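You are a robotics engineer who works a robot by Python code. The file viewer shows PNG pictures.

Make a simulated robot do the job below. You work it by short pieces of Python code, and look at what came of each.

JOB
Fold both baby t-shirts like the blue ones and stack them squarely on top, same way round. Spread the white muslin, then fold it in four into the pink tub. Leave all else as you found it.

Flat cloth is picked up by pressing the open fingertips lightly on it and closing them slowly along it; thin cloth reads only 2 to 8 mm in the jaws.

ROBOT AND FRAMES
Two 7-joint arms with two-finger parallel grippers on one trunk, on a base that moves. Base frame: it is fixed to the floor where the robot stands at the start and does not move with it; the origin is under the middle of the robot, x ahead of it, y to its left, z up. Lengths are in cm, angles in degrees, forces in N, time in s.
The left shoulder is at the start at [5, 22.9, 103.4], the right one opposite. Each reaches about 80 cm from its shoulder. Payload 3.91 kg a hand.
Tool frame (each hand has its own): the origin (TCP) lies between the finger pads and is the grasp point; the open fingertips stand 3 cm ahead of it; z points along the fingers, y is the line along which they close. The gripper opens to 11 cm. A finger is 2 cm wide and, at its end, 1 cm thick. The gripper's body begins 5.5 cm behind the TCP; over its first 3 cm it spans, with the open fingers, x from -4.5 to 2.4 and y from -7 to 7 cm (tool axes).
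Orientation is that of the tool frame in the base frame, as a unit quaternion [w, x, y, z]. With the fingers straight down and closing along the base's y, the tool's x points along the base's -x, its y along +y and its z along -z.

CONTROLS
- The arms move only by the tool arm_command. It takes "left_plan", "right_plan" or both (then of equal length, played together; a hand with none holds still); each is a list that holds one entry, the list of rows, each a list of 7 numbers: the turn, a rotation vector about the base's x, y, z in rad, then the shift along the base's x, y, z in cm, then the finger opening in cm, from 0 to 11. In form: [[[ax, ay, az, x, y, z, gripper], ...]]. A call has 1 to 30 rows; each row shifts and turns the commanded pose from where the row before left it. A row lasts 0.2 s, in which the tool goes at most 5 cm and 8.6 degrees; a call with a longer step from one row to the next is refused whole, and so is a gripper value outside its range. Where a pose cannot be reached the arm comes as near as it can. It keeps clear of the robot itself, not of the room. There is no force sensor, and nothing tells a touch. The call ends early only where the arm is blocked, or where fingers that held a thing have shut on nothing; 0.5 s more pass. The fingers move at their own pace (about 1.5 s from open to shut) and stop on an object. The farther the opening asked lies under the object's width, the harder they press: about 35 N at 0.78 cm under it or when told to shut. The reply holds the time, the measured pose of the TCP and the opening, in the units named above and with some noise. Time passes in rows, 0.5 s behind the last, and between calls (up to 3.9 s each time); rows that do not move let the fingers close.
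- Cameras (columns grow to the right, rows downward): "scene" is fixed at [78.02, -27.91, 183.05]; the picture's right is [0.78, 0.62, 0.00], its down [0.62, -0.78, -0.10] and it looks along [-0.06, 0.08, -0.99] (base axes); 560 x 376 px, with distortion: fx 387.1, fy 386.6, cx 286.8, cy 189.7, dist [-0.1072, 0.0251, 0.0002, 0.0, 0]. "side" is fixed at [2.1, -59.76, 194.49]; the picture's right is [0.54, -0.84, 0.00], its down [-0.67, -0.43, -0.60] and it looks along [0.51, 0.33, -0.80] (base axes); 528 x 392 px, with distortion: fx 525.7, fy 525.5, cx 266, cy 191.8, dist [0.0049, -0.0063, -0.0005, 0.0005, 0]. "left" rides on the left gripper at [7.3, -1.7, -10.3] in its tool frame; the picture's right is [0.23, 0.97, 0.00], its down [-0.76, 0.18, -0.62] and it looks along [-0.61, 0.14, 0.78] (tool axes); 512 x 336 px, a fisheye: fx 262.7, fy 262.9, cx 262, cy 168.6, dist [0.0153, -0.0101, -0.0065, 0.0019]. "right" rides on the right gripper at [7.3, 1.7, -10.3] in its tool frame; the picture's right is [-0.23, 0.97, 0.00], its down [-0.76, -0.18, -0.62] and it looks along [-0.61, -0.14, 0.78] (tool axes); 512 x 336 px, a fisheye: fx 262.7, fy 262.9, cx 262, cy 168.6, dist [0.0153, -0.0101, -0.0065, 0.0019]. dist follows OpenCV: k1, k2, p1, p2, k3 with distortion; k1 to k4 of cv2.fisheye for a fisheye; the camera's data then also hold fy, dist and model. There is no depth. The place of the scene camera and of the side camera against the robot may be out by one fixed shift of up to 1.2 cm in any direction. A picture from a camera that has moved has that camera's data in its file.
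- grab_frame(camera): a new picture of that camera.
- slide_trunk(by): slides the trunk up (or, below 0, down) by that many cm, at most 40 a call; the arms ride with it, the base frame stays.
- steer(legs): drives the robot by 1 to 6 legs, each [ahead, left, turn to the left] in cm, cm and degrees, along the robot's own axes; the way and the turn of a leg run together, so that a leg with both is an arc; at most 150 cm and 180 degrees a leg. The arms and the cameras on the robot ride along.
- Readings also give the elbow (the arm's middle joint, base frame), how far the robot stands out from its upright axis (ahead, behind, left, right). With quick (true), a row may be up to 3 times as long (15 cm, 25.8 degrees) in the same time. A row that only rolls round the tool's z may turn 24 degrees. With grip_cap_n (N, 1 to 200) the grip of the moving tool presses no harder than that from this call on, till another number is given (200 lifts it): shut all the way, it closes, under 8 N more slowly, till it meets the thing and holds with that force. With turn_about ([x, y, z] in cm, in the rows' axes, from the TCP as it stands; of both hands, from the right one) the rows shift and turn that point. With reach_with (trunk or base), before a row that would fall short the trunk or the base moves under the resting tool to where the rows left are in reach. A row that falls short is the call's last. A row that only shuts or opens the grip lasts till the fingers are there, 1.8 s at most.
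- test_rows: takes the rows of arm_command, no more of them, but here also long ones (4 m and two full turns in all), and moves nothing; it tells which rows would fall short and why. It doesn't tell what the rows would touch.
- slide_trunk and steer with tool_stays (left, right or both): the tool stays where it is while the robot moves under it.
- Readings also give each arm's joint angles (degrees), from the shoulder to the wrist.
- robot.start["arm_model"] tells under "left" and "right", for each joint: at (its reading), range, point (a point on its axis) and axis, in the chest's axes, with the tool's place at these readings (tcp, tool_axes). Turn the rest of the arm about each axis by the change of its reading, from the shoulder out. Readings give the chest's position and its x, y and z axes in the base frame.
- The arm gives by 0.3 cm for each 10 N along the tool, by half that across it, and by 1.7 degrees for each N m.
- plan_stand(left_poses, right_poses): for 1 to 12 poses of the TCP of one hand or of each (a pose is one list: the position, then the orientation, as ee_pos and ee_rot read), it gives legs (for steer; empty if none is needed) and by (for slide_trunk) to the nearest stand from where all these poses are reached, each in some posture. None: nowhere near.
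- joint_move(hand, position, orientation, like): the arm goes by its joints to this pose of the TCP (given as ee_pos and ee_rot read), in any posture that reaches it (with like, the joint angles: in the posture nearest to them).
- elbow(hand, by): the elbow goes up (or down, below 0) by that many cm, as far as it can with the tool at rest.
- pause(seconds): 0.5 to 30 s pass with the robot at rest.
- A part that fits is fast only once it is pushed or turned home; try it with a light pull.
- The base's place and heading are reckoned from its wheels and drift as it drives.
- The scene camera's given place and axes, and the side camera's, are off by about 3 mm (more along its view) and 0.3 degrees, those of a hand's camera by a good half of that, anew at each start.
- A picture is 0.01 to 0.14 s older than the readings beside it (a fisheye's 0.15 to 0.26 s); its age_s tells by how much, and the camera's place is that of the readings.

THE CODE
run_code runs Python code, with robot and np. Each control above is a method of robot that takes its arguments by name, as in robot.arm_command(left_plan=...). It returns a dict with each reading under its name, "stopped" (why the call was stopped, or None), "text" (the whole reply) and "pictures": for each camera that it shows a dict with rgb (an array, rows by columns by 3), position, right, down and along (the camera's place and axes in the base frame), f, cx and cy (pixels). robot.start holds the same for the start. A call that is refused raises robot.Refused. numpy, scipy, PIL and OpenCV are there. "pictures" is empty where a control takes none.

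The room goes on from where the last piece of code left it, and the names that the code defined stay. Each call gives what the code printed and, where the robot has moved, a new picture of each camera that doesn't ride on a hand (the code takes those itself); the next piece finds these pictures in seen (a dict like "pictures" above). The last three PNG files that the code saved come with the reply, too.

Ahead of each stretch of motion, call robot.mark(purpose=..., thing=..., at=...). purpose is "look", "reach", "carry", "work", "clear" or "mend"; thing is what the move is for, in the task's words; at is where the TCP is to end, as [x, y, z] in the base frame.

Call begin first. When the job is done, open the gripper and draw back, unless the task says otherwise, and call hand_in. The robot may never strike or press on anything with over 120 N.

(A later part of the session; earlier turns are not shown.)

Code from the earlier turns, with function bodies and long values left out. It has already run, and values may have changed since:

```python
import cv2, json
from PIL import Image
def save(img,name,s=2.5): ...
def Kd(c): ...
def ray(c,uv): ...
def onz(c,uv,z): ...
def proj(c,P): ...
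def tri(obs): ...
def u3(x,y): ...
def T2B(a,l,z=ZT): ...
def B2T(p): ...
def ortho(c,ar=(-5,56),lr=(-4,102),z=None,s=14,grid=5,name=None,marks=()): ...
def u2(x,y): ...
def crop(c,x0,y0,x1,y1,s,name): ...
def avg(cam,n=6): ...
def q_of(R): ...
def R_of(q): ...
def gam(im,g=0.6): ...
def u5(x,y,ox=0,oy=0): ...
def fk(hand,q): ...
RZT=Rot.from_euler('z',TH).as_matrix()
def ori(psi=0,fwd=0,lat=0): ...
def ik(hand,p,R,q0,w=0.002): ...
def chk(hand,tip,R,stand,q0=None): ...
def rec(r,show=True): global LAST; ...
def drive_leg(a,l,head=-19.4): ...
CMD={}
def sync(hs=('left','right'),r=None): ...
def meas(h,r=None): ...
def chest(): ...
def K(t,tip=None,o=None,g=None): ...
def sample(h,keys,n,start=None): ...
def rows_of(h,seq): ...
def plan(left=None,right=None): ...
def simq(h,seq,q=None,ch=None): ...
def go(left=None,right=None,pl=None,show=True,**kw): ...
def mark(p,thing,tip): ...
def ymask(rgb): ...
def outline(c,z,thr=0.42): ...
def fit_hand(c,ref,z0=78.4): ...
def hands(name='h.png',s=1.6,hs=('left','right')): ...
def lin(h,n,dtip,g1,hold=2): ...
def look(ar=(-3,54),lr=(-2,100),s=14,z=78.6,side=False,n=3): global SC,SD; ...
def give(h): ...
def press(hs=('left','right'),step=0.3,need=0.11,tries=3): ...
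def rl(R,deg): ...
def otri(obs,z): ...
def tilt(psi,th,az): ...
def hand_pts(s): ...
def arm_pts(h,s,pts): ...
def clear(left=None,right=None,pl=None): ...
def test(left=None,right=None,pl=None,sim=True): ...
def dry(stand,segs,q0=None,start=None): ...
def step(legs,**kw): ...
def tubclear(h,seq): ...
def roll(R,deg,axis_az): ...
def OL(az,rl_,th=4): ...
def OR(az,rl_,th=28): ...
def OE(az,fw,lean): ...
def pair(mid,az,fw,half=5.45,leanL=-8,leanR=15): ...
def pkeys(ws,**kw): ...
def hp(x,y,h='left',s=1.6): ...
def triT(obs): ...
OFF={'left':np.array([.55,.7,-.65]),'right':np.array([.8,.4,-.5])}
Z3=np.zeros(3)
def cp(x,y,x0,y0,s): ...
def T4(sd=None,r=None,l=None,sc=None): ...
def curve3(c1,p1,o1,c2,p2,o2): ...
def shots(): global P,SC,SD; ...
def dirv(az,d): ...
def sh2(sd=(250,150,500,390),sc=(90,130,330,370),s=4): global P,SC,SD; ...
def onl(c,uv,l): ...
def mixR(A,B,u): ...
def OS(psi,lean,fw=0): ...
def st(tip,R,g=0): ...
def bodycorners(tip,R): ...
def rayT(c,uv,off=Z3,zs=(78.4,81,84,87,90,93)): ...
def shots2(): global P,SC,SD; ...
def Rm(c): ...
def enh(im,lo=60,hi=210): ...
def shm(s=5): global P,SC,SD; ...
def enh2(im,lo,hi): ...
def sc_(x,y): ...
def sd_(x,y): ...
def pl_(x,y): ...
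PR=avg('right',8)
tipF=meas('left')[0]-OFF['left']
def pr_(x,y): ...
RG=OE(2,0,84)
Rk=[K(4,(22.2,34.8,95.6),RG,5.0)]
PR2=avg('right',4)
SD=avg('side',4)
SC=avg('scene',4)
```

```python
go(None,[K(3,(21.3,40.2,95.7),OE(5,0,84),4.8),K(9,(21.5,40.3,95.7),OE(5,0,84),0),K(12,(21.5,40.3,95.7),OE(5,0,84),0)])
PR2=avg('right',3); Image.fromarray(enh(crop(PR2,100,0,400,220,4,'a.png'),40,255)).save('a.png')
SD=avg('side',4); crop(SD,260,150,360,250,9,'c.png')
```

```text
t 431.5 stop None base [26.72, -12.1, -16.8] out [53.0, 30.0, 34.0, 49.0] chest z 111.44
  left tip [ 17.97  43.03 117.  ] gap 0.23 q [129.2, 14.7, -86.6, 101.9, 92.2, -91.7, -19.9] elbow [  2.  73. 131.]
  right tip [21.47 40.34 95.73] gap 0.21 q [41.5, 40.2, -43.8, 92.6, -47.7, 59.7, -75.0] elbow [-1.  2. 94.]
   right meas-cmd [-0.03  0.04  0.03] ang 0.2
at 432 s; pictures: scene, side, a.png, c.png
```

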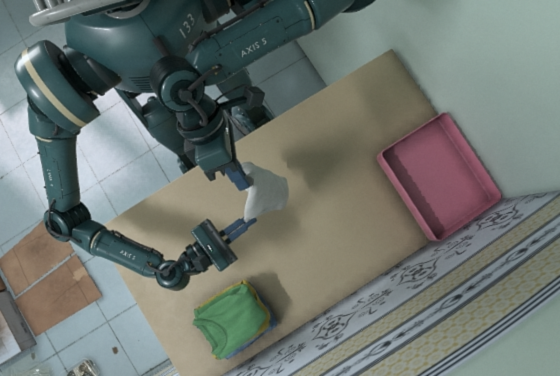

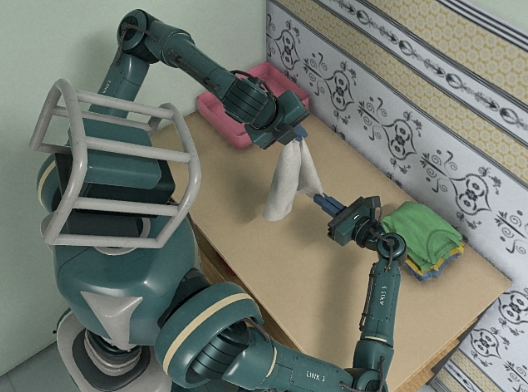

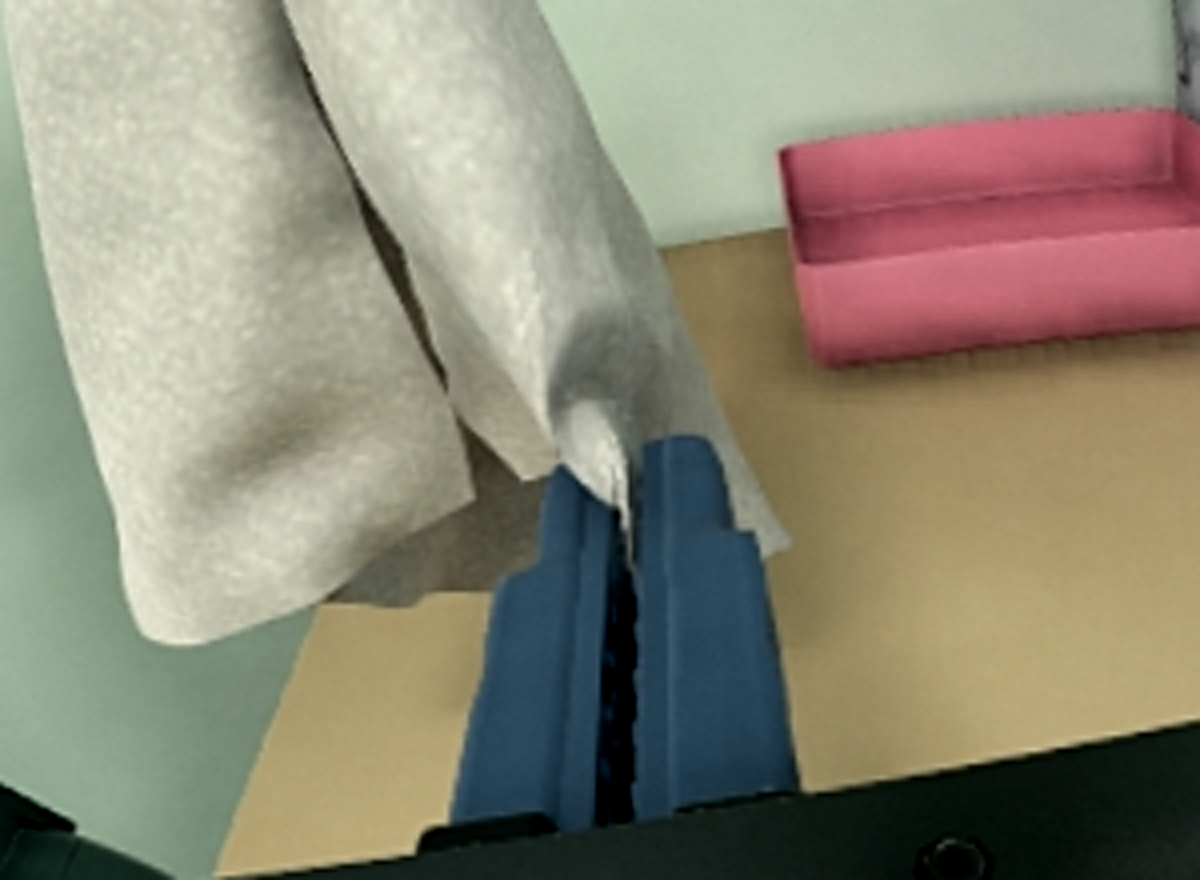

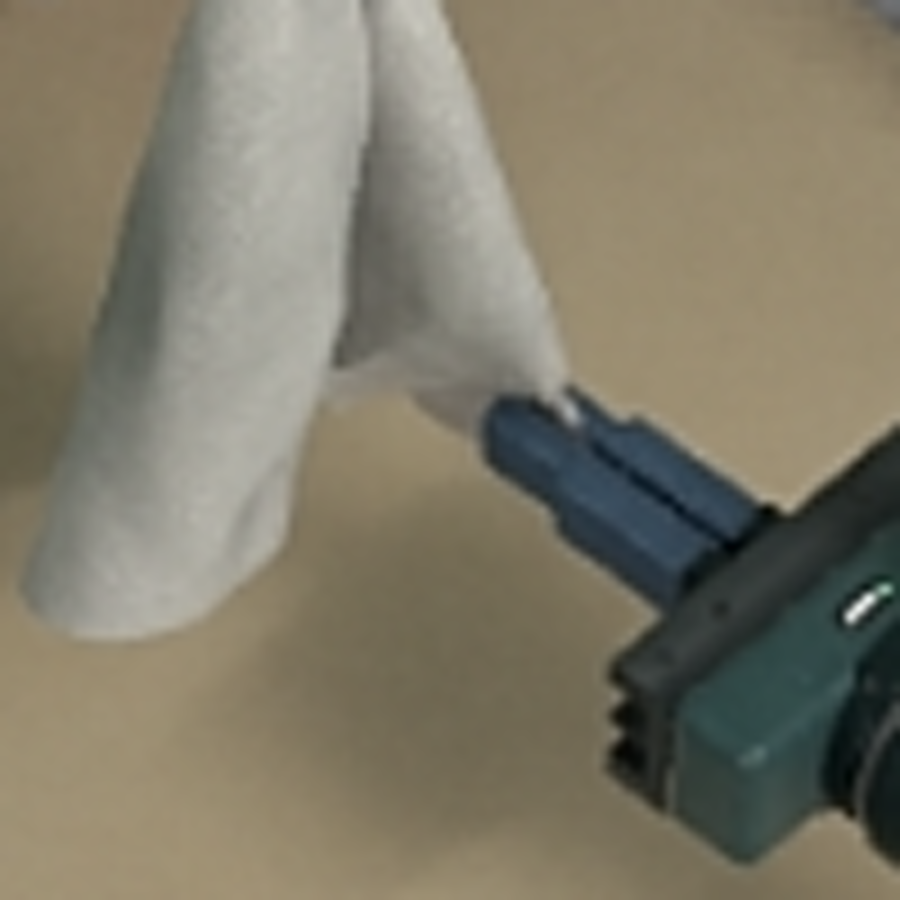

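```python
mark('work','white muslin: spread',(18,52,114))
pa,pb=CMD['left']['tip'].copy(),CMD['right']['tip'].copy(); d0=np.linalg.norm(pa-pb); print(d0)
v0=(pa-pb)/d0; v1=np.array([0,1.,0]); m0=(pa+pb)/2; m1=np.array([18,52,114.])
RLs=OE(0,18,-22); RRs=OE(0,10,25)
Lk=[];Rk=[]
for t,u in ((3,.22),(6,.5),(9,.78),(12,1)):
    om=np.arccos(v0@v1); v=(np.sin((1-u)*om)*v0+np.sin(u*om)*v1)/np.sin(om); m=m0+(m1-m0)*u; d=d0-0.5*min(1,3*u)
    Lk.append(K(t,m+v*d/2,mixR(CMD['left']['R'],RLs,u))); Rk.append(K(t,m-v*d/2,mixR(CMD['right']['R'],RRs,u)))
test(Lk,Rk)
```

```text
21.753850233924105
left rows 12 max step 2.28 max turn 3.3
  ik err 0.0 end q [115.  56. -79. 105. 113. -87. -41.] elbow l range 75 91 end elbow [ -6.  91. 120.]
right rows 12 max step 2.31 max turn 5.6
  ik err 0.0 end q [101.  30. -62.  99. -77.  94. -14.] elbow l range -1 7 end elbow [  8.   7. 118.]
every row is in reach
clear: arms 17.7 (row 11), left wall 1.0, back wall 22.4, lowest body z 89.2
at 432 s; pictures: scene, side
```

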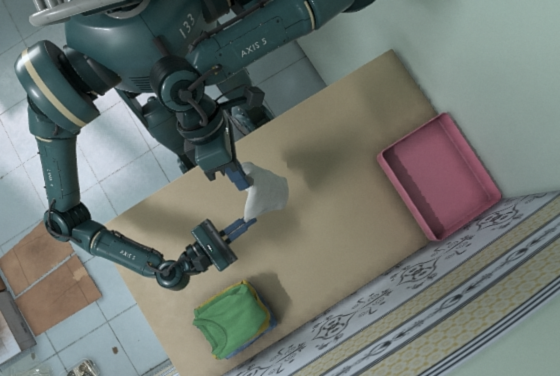

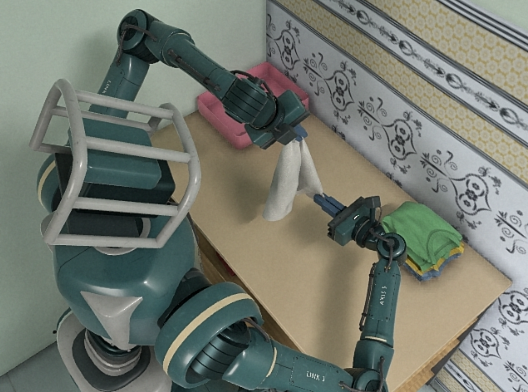

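```python
m1=np.array([18,47.5,113.]); RLs=OE(0,14,-14); RRs=OE(0,10,25)
Lk=[];Rk=[]
for t,u in ((3,.22),(6,.5),(9,.78),(12,1)):
    om=np.arccos(v0@v1); v=(np.sin((1-u)*om)*v0+np.sin(u*om)*v1)/np.sin(om); m=m0+(m1-m0)*u; d=d0-0.5*min(1,3*u)
    Lk.append(K(t,m+v*d/2,mixR(CMD['left']['R'],RLs,u))); Rk.append(K(t,m-v*d/2,mixR(CMD['right']['R'],RRs,u)))
test(Lk,Rk); go(Lk,Rk)
SC=avg('scene',4); SD=avg('side',4); P=hands('h.png')
Image.fromarray(enh(crop(SC,170,90,360,260,5,'b.png'),30,200)).save('b.png'); Image.fromarray(enh(crop(SD,210,80,400,270,5,'c.png'),30,200)).save('c.png')
```

```text
left rows 12 max step 1.83 max turn 3.1
  ik err 0.0 end q [117.  45. -83. 103. 111. -92. -31.] elbow l range 74 87 end elbow [ -2.  87. 122.]
right rows 12 max step 2.16 max turn 5.6
  ik err 0.0 end q [ 98.  37. -59. 103. -76.  96. -17.] elbow l range -2 4 end elbow [  7.   4. 116.]
every row is in reach
clear: arms 16.3 (row 11), left wall 5.1, back wall 22.4, lowest body z 89.2
t 434.5 stop None base [26.72, -12.09, -16.8] out [48.0, 30.0, 50.0, 47.0] chest z 111.44
  left tip [ 17.96  58.08 113.06] gap 0.23 q [117.4, 44.6, -82.8, 102.8, 111.1, -91.2, -31.0] elbow [ -2.  87. 122.]
  right tip [ 17.99  36.95 113.01] gap 0.21 q [98.3, 37.1, -59.7, 103.5, -76.0, 95.6, -17.2] elbow [  6.   4. 116.]
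   left meas-cmd [-0.04 -0.04  0.06] ang 0.1
   right meas-cmd [-0.01  0.08  0.01] ang 0.2
at 435 s; pictures: scene, side, h.png, b.png, c.png
```

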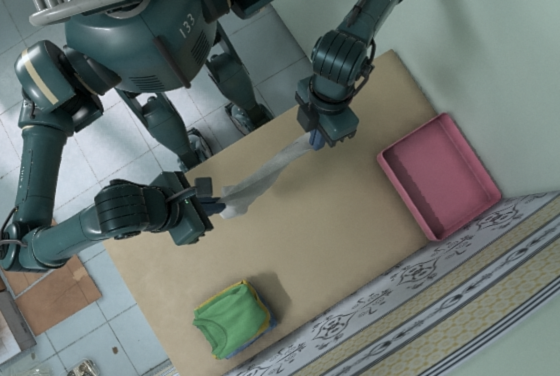

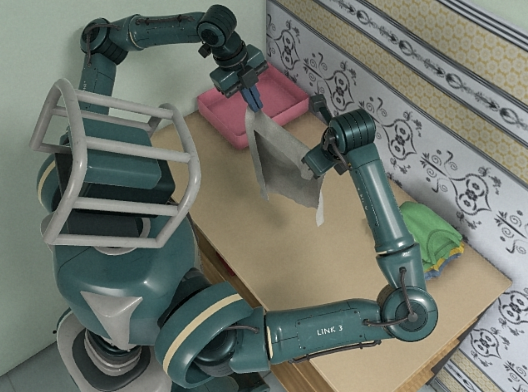

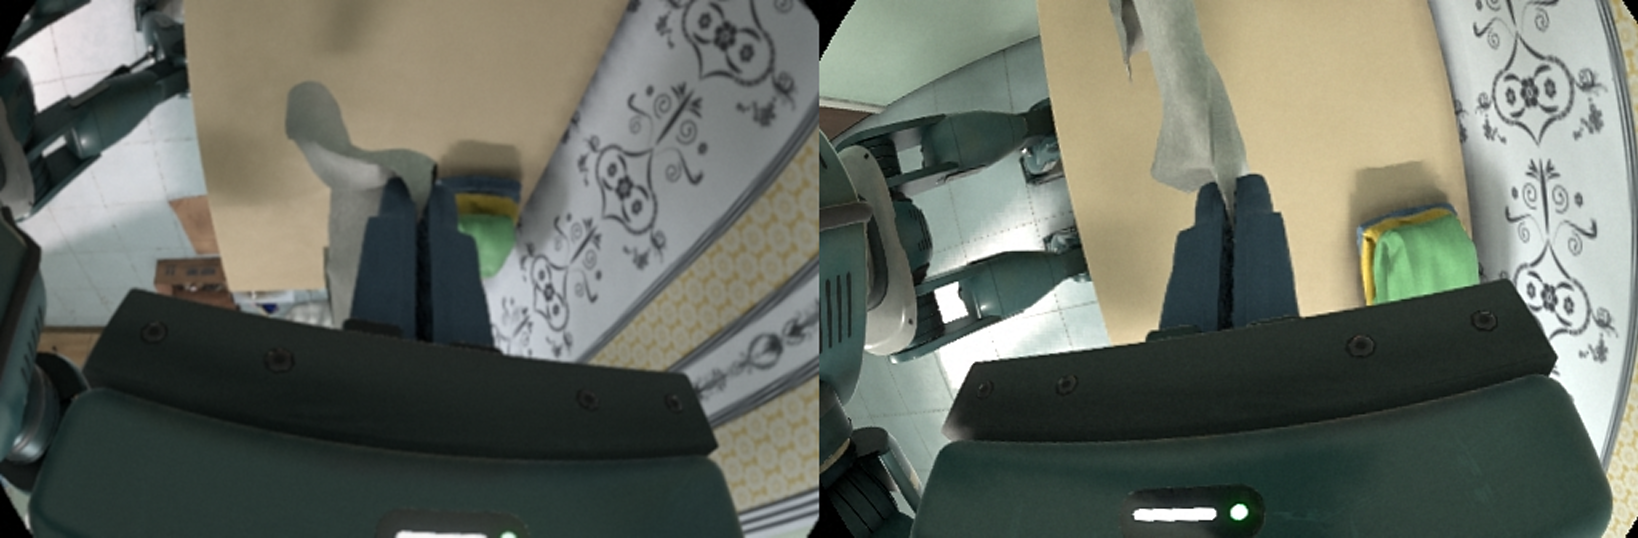

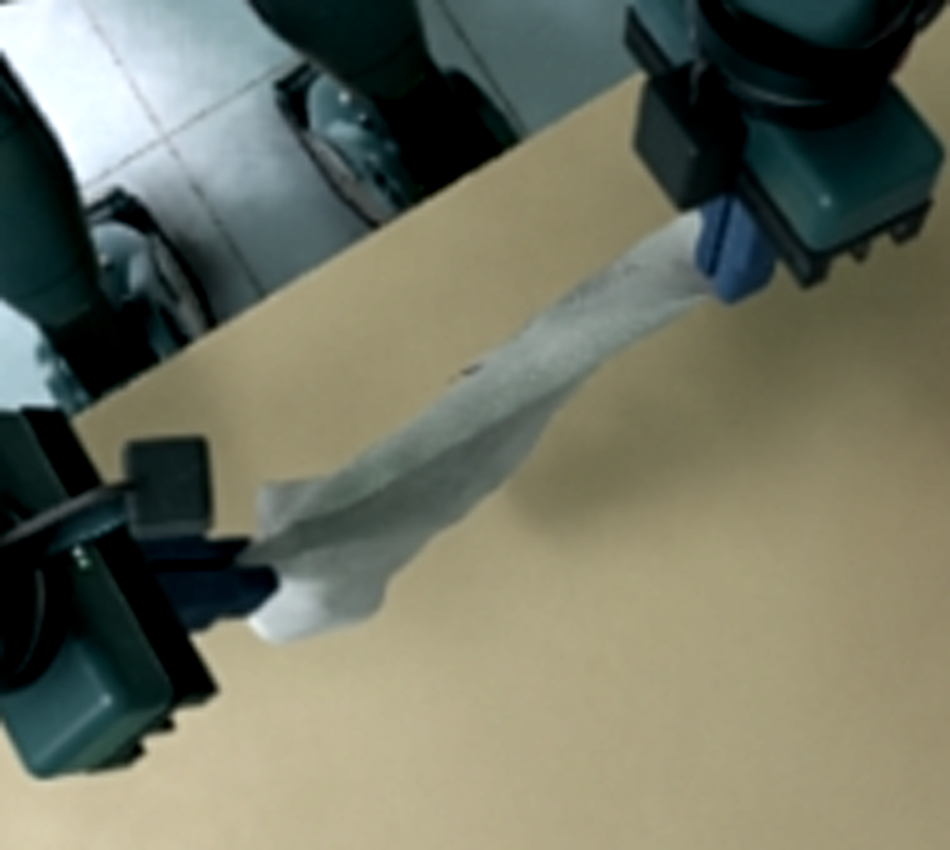

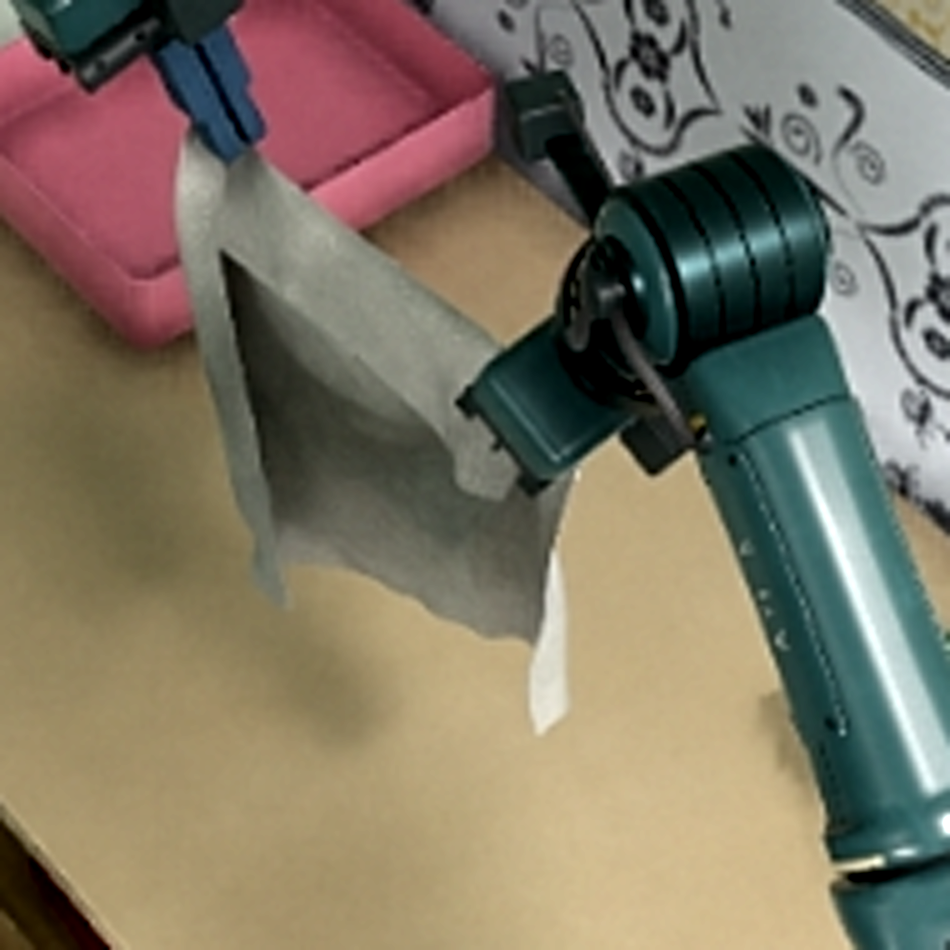

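```python
SC=avg('scene',5); SD=avg('side',5)
def planeA(c,uv,a,off=Z3):
    v=RZT.T@ray(c,uv)[0]; o=B2T(c['position'])-off; return (o+v*(a-o[0])/v[0]).round(1)
for nm,xy in (('D',(541,735)),('D2',(530,642)),('mid',(350,565)),('C1',(287,608)),('A',(222,250)),('C2',(485,500))):
    print(nm,[planeA(SD,cp(*xy,210,80,5),a).tolist() for a in (14,17,20)])
Lk=[K(4,(11.5,61,104),OE(0,6,-5)),K(8,(17.5,62,97),OE(0,4,-8)),K(13,(27,62,87.5),OE(0,0,-12)),K(16,(33,62,81.5),OE(0,-2,-15))]
Rk=[K(4,(11.5,39.8,104),OE(0,6,25)),K(8,(17.5,40.8,97),OE(0,4,22)),K(13,(27,40.8,87.5),OE(0,2,18)),K(16,(33,40.8,81.8),OE(0,0,12))]
test(Lk,Rk)
```

```text
D [[14.0, 31.7, 99.7], [17.0, 34.4, 93.7], [20.0, 37.1, 87.7]]
D2 [[14.0, 33.1, 105.1], [17.0, 35.8, 99.5], [20.0, 38.6, 93.8]]
mid [[14.0, 44.8, 98.2], [17.0, 48.3, 92.1], [20.0, 51.8, 86.0]]
C1 [[14.0, 49.5, 89.9], [17.0, 53.3, 83.2], [20.0, 57.1, 76.6]]
A [[14.0, 54.1, 111.3], [17.0, 58.2, 106.0], [20.0, 62.3, 100.8]]
C2 [[14.0, 36.5, 111.2], [17.0, 39.5, 105.9], [20.0, 42.5, 100.7]]
left rows 16 max step 3.71 max turn 3.0
  ik err 0.0 end q [ 83.  26. -95.  54. 105. -76. -67.] elbow l range 79 90 end elbow [  6.  79. 108.]
right rows 16 max step 3.8 max turn 2.1
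  ik err 0.0 end q [ 77.  13. -81.  56. -95.  80. -46.] elbow l range 3 16 end elbow [ 11.  16. 105.]
every row is in reach
clear: arms 13.0 (row 15), left wall 2.2, back wall 11.2, lowest body z 89.1
at 435 s; pictures: scene, side
```

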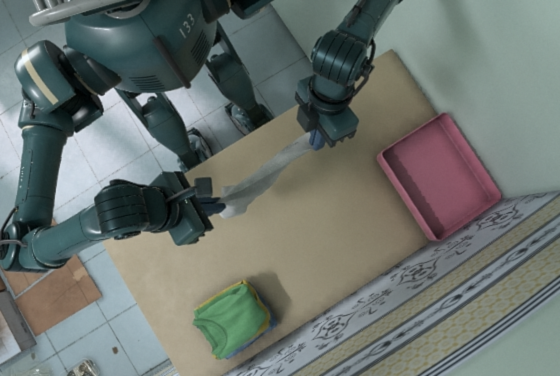

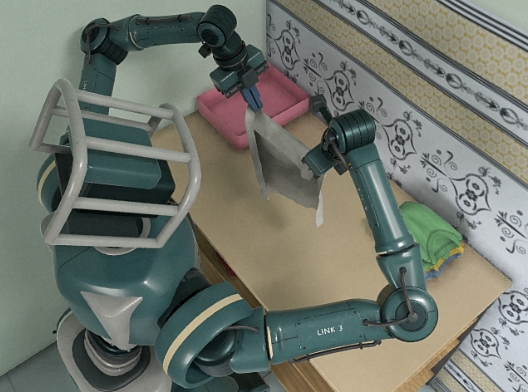

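```python
mark('work','white muslin: spread',(36,49,81))
Lk=[K(4,(14,59,103.5),OE(0,5,-3)),K(8,(20.5,59.8,96.5),OE(0,4,-5)),K(13,(30,60.3,87.3),OE(0,3,-10)),K(16,(36,60.5,81.5),OE(0,2,-14))]
Rk=[K(4,(14,37.9,103.5),OE(0,6,24)),K(8,(20.5,38.7,96.5),OE(0,5,20)),K(13,(30,39.2,87.4),OE(0,5,15)),K(16,(36,39.4,81.8),OE(0,5,10))]
test(Lk,Rk); go(Lk,Rk)
def shm(s=5,z=78.7):
    global SC,SD,P
    SC=avg('scene',5); SD=avg('side',5); P=hands('h.png')
    Image.fromarray(enh(ortho(SC,(2,46),(28,74),z=z,s=22),30,200)).save('b.png'); Image.fromarray(enh(ortho(SD,(2,46),(28,74),z=z,s=22),30,200)).save('c.png')
shm()
```

```text
left rows 16 max step 3.14 max turn 3.6
  ik err 0.0 end q [ 83.  20. -94.  46. 102. -73. -69.] elbow l range 76 88 end elbow [  7.  76. 108.]
right rows 16 max step 3.23 max turn 1.7
  ik err 0.0 end q [ 78.  12. -81.  52. -99.  77. -49.] elbow l range 2 17 end elbow [ 11.  17. 105.]
every row is in reach
clear: arms 12.2 (row 15), left wall 4.5, back wall 9.0, lowest body z 89.0
t 438.8 stop None base [26.71, -12.09, -16.8] out [68.0, 30.0, 38.0, 34.0] chest z 111.55
  left tip [35.94 60.5  81.51] gap 0.23 q [82.7, 20.1, -93.6, 46.0, 102.1, -73.8, -69.4] elbow [  7.  76. 108.]
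  right tip [35.96 39.46 81.8 ] gap 0.21 q [77.7, 12.0, -81.6, 52.4, -99.1, 76.8, -48.6] elbow [ 11.  17. 105.]
   left meas-cmd [-0.06 -0.    0.01] ang 0.3
   right meas-cmd [-0.04  0.06 -0.  ] ang 0.2
at 439 s; pictures: scene, side, h.png, b.png, c.png
```

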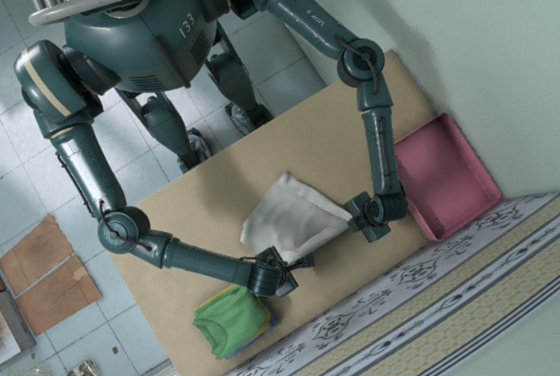

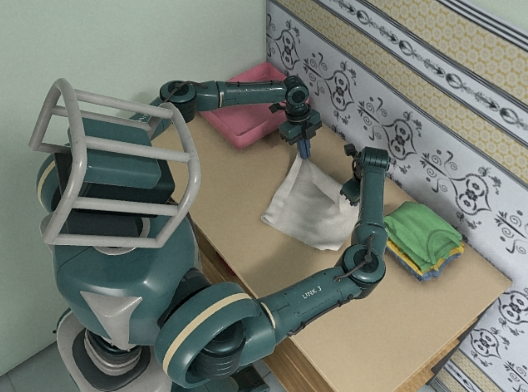

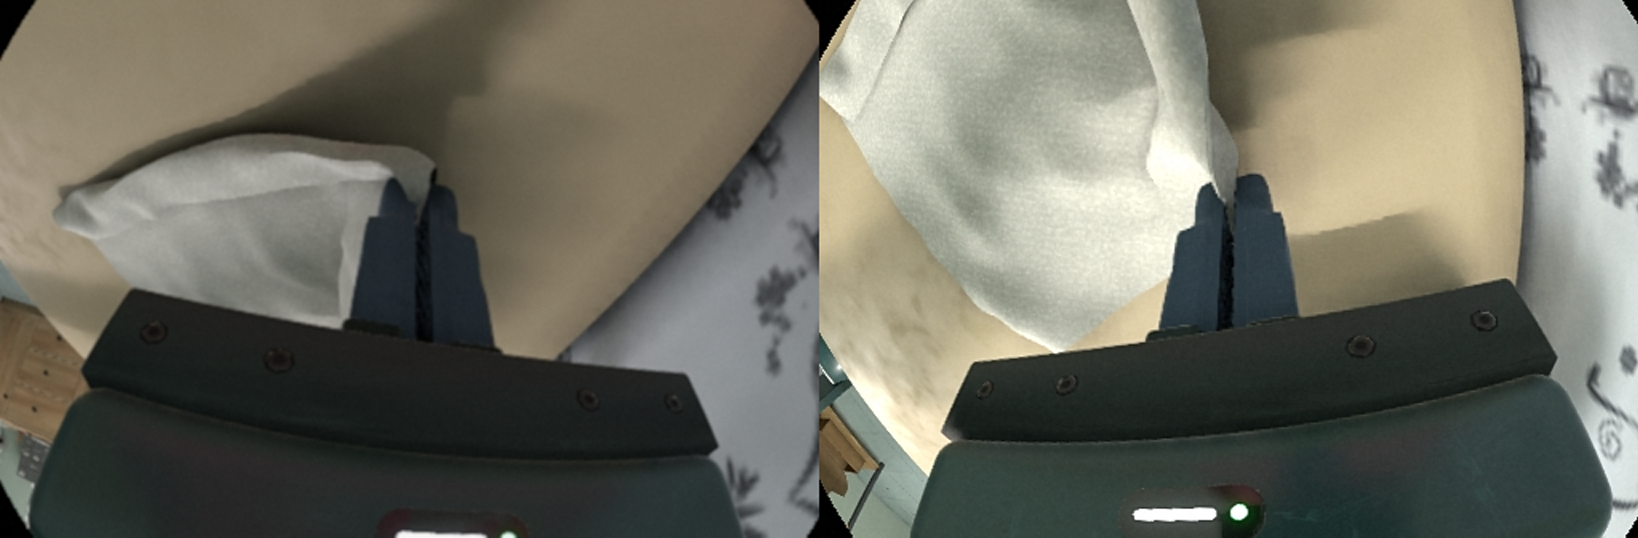

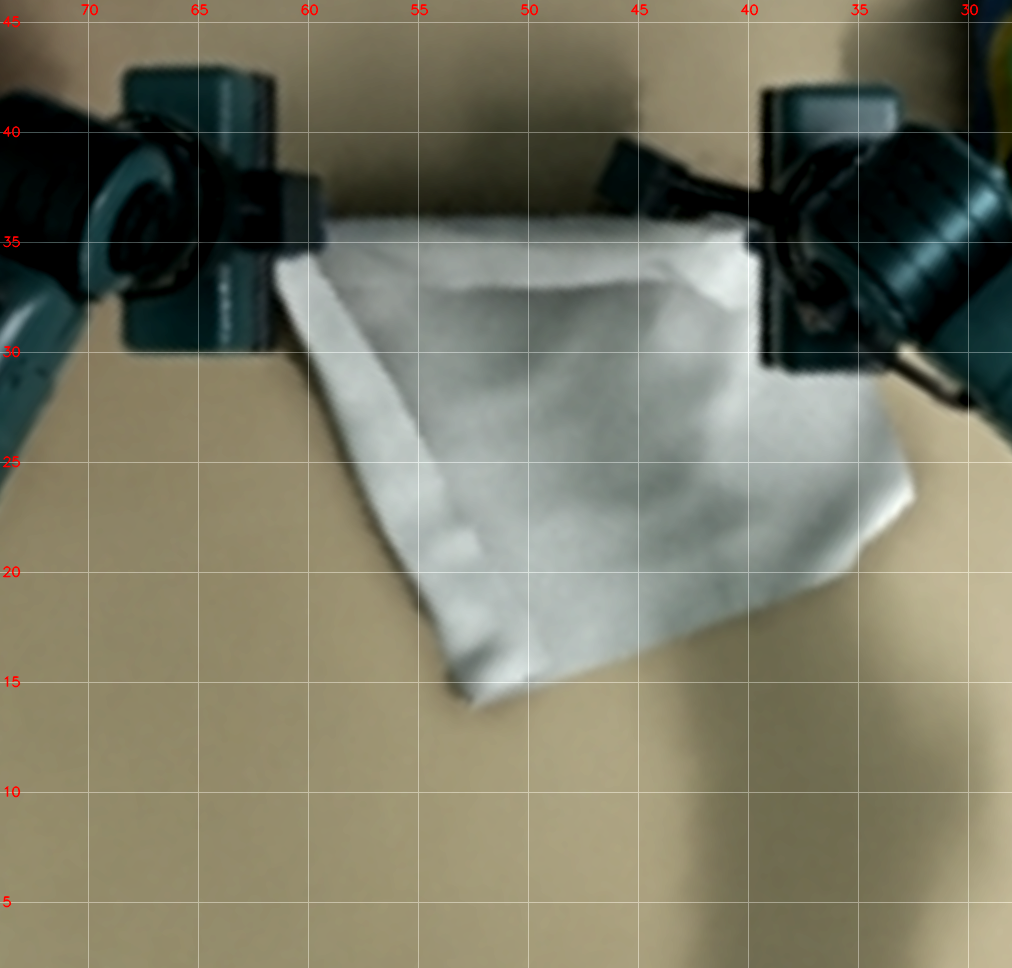

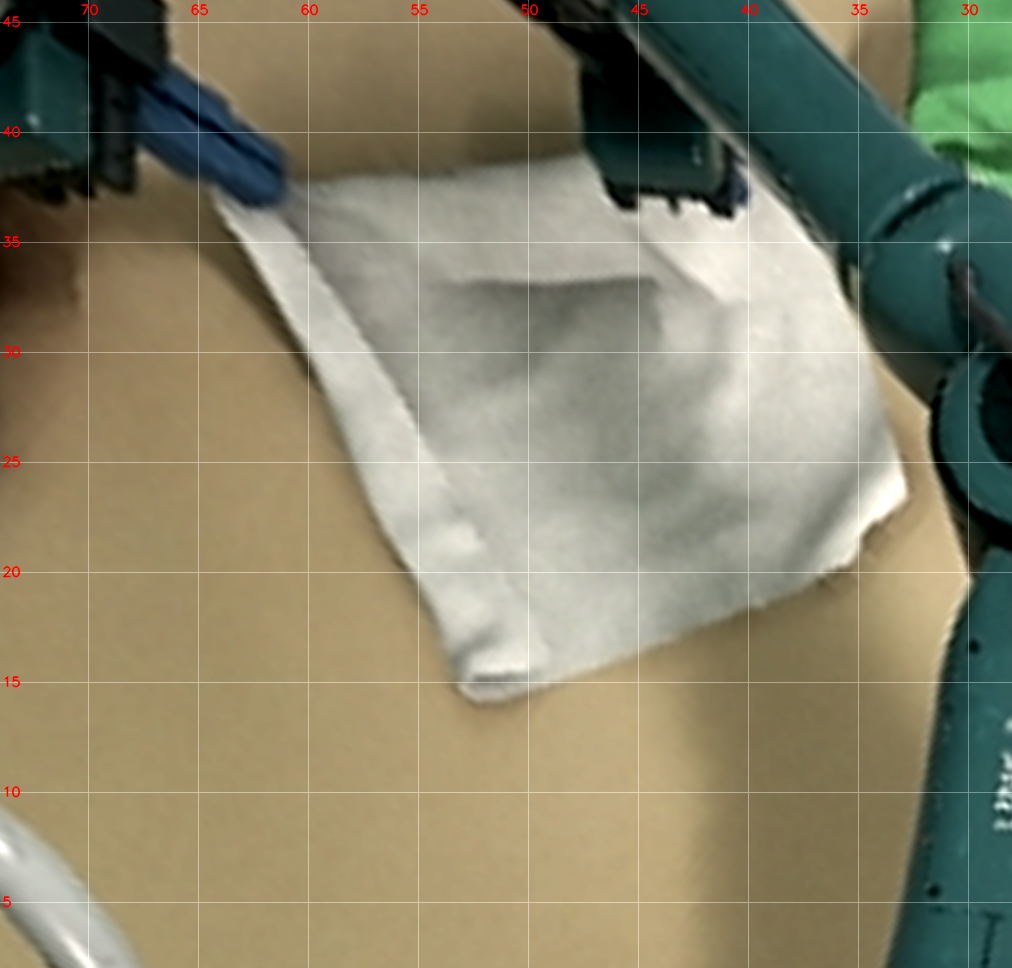

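```python
mark('clear','white muslin',(33,66,92))
Lk=[K(4,(36.2,60.5,81.7),OE(0,2,-14),3.2),K(9,(34,66,92),OE(0,4,-6),3.2)]
Rk=[K(4,(36.2,39.4,82.0),OE(0,5,10),3.2),K(9,(28,31,94),OE(0,5,12),3.2)]
test(Lk,Rk); go(Lk,Rk)
shm()
```

```text
left rows 9 max step 3.55 max turn 1.6
  ik err 0.0 end q [ 95.  30. -96.  62.  99. -83. -62.] elbow l range 76 81 end elbow [  5.  81. 114.]
right rows 9 max step 5.08 max turn 0.4
  ik err 0.0 end q [ 85.  37. -75.  89. -91.  89. -37.] elbow l range 4 17 end elbow [  7.   4. 110.]
every row is in reach
clear: arms 12.2 (row 2), left wall 11.1, back wall 8.8, lowest body z 89.0
Traceback (most recent call last):
  File "code219", line 4, in <module>
    test(Lk,Rk); go(Lk,Rk)
                 ~~^^^^^^^
  File "code11", line 51, in go
    r=robot.arm_command(**a,**kw)
Refused: row 9 steps farther than a row can; nothing moved
at 439 s; pictures: scene, side
```

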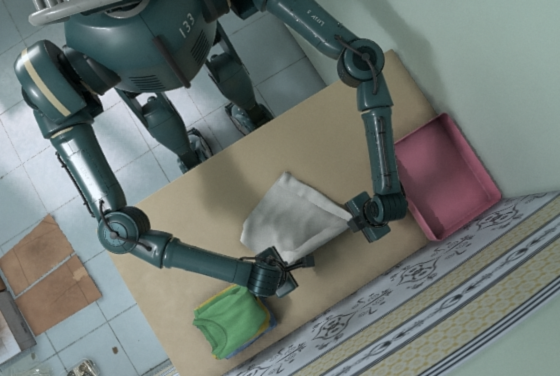

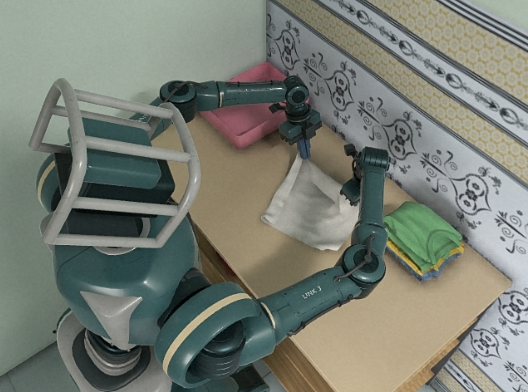

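```python
Lk=[K(4,(36.2,60.5,81.7),OE(0,2,-14),3.2),K(7,(36,62,87),OE(0,3,-10),3.2),K(10,(33,66,92),OE(0,4,-6),3.2)]
Rk=[K(4,(36.2,39.4,82.0),OE(0,5,10),3.2),K(7,(35,37.5,88),OE(0,5,11),3.2),K(10,(29,32,94),OE(0,5,12),3.2)]
test(Lk,Rk); go(Lk,Rk)
shm()
```

```text
left rows 10 max step 2.69 max turn 1.4
  ik err 0.0 end q [ 96.  32. -96.  66.  99. -83. -60.] elbow l range 76 82 end elbow [  5.  82. 114.]
right rows 10 max step 4.05 max turn 0.3
  ik err 0.0 end q [ 85.  35. -75.  85. -92.  89. -38.] elbow l range 5 17 end elbow [  8.   5. 110.]
every row is in reach
clear: arms 12.2 (row 3), left wall 10.2, back wall 8.8, lowest body z 89.0
t 441.4 stop None base [26.72, -12.1, -16.8] out [65.0, 30.0, 44.0, 46.0] chest z 111.89
  left tip [32.95 66.06 91.93] gap 3.18 q [94.9, 32.5, -95.4, 66.2, 98.1, -82.7, -59.7] elbow [  5.  82. 114.]
  right tip [29.04 32.03 94.07] gap 3.22 q [84.8, 34.6, -75.6, 85.6, -92.0, 88.4, -37.4] elbow [  8.   5. 110.]
   left meas-cmd [-0.05  0.06 -0.07] ang 0.1
   right meas-cmd [0.04 0.03 0.07] ang 0.3
at 441 s; pictures: scene, side, h.png, b.png, c.png
```

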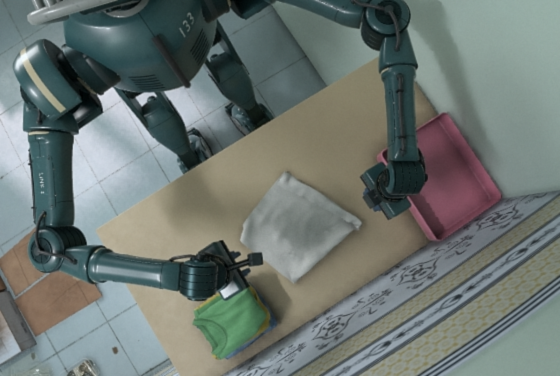

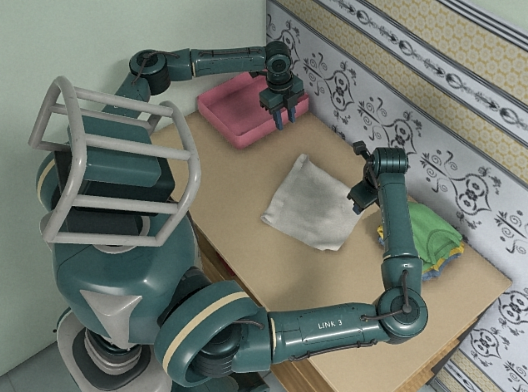

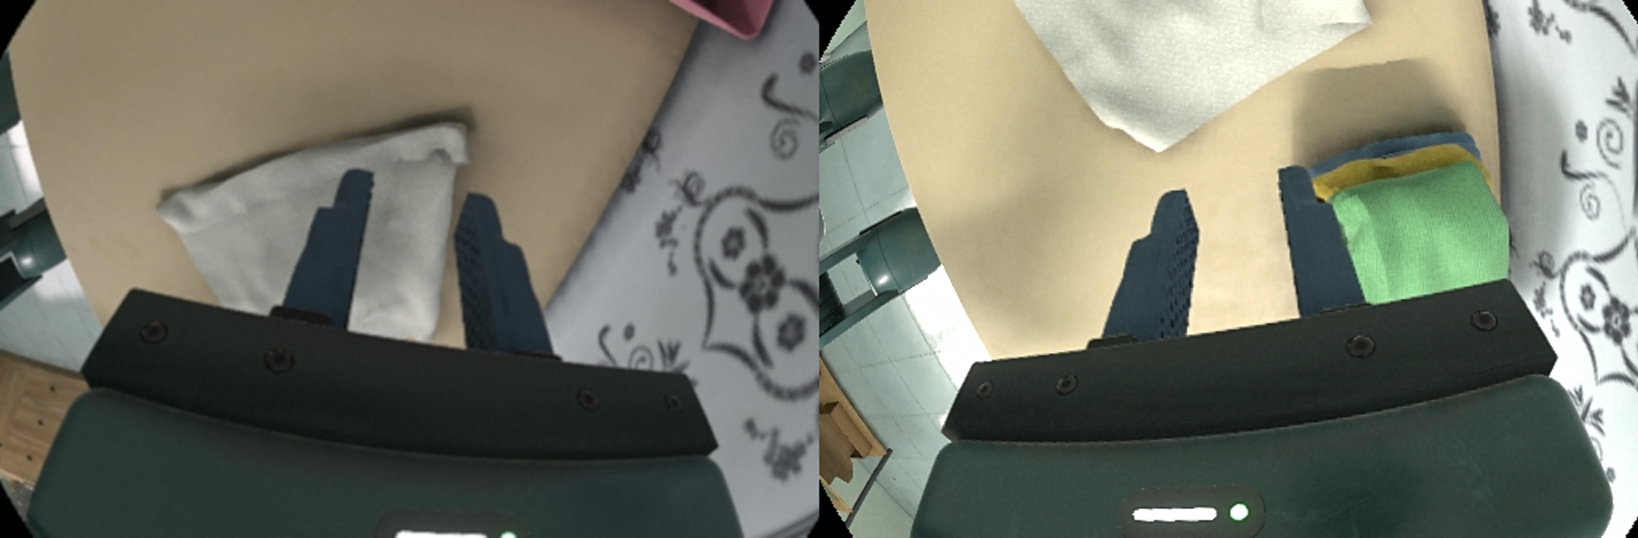

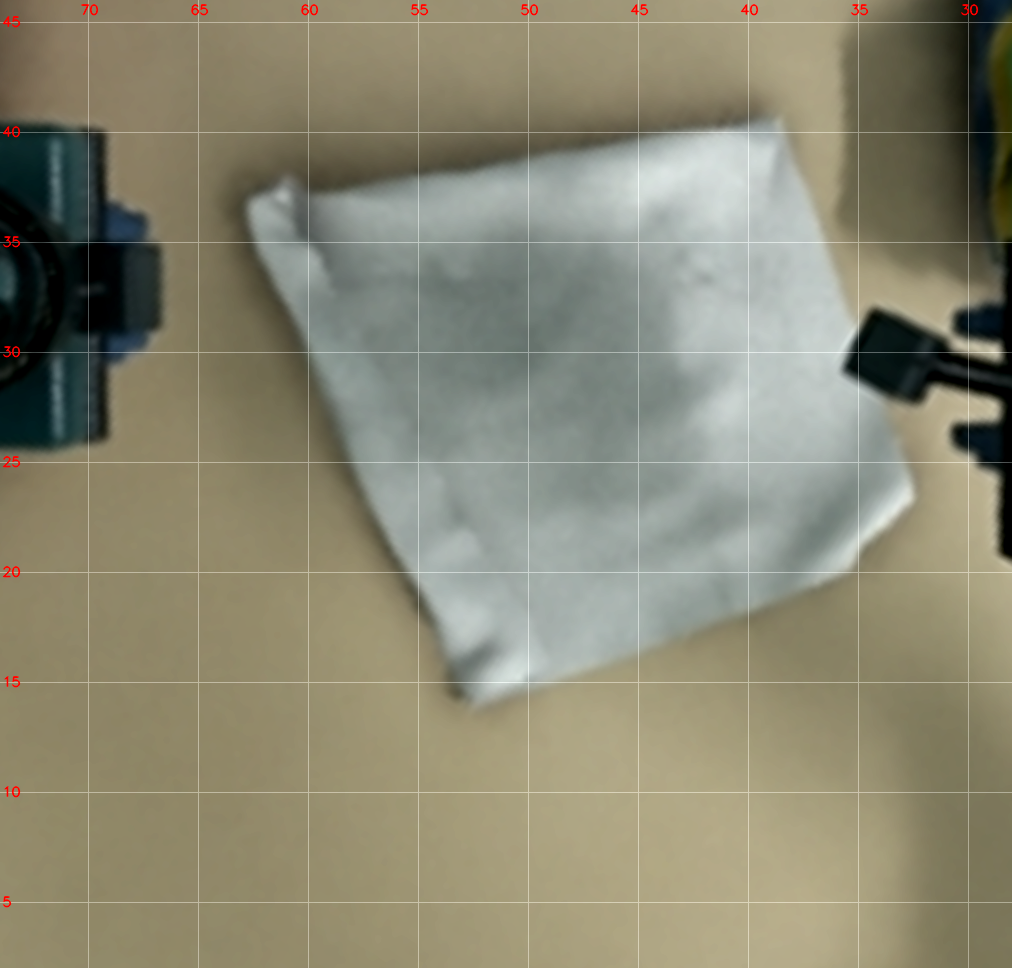

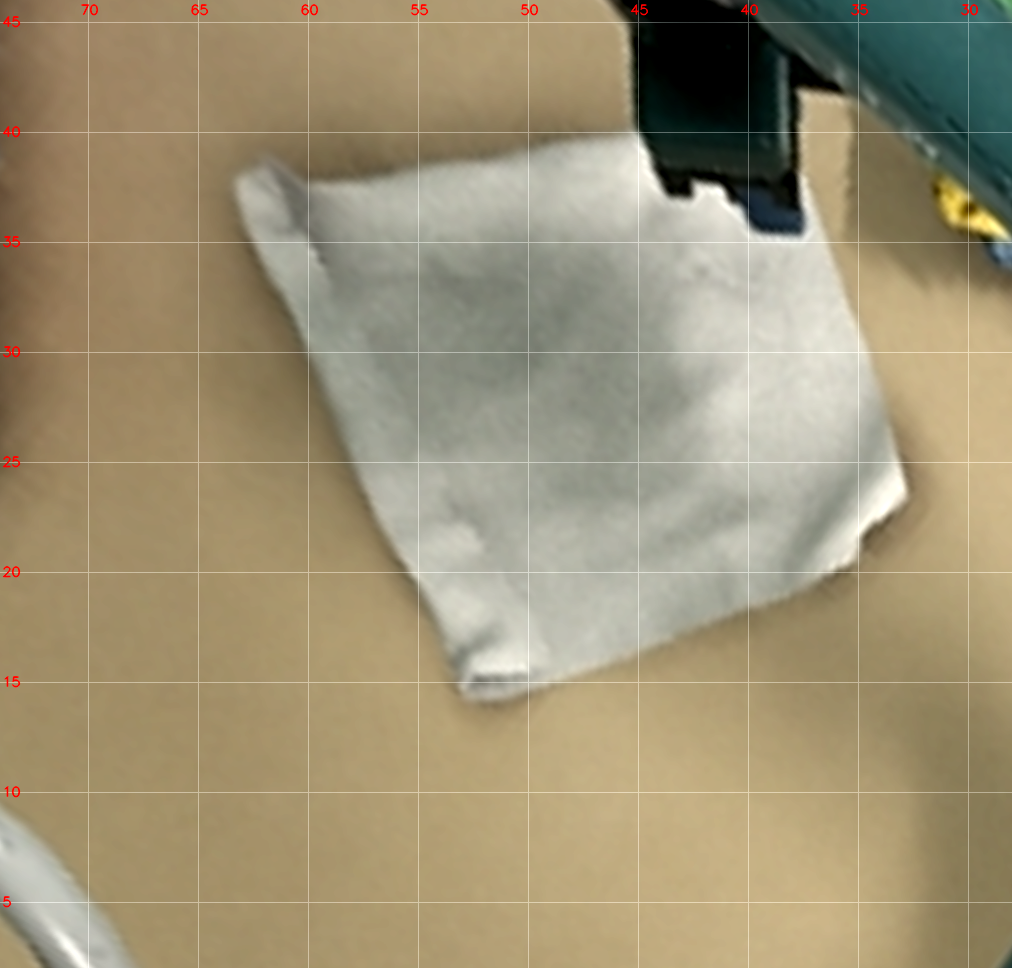

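```python
SC=avg('scene',16); PL=avg('left',10); PR=avg('right',10)
def lc(im,sig=25,gain=4):
    g=np.asarray(im,float).mean(2); b=cv2.GaussianBlur(g,(0,0),sig); return np.clip(128+gain*(g-b),0,255).astype(np.uint8)
Image.fromarray(lc(ortho(SC,(10,44),(28,66),z=78.7,s=28,grid=0),30,5)).save('a.png')
Image.fromarray(enh(crop(PL,90,65,310,220,6,'b.png'),60,190)).save('b.png')
Image.fromarray(enh(crop(PR,110,0,360,105,5,'c.png'),130,255)).save('c.png')
```

```text
at 441 s; pictures: a.png, b.png, c.png
```

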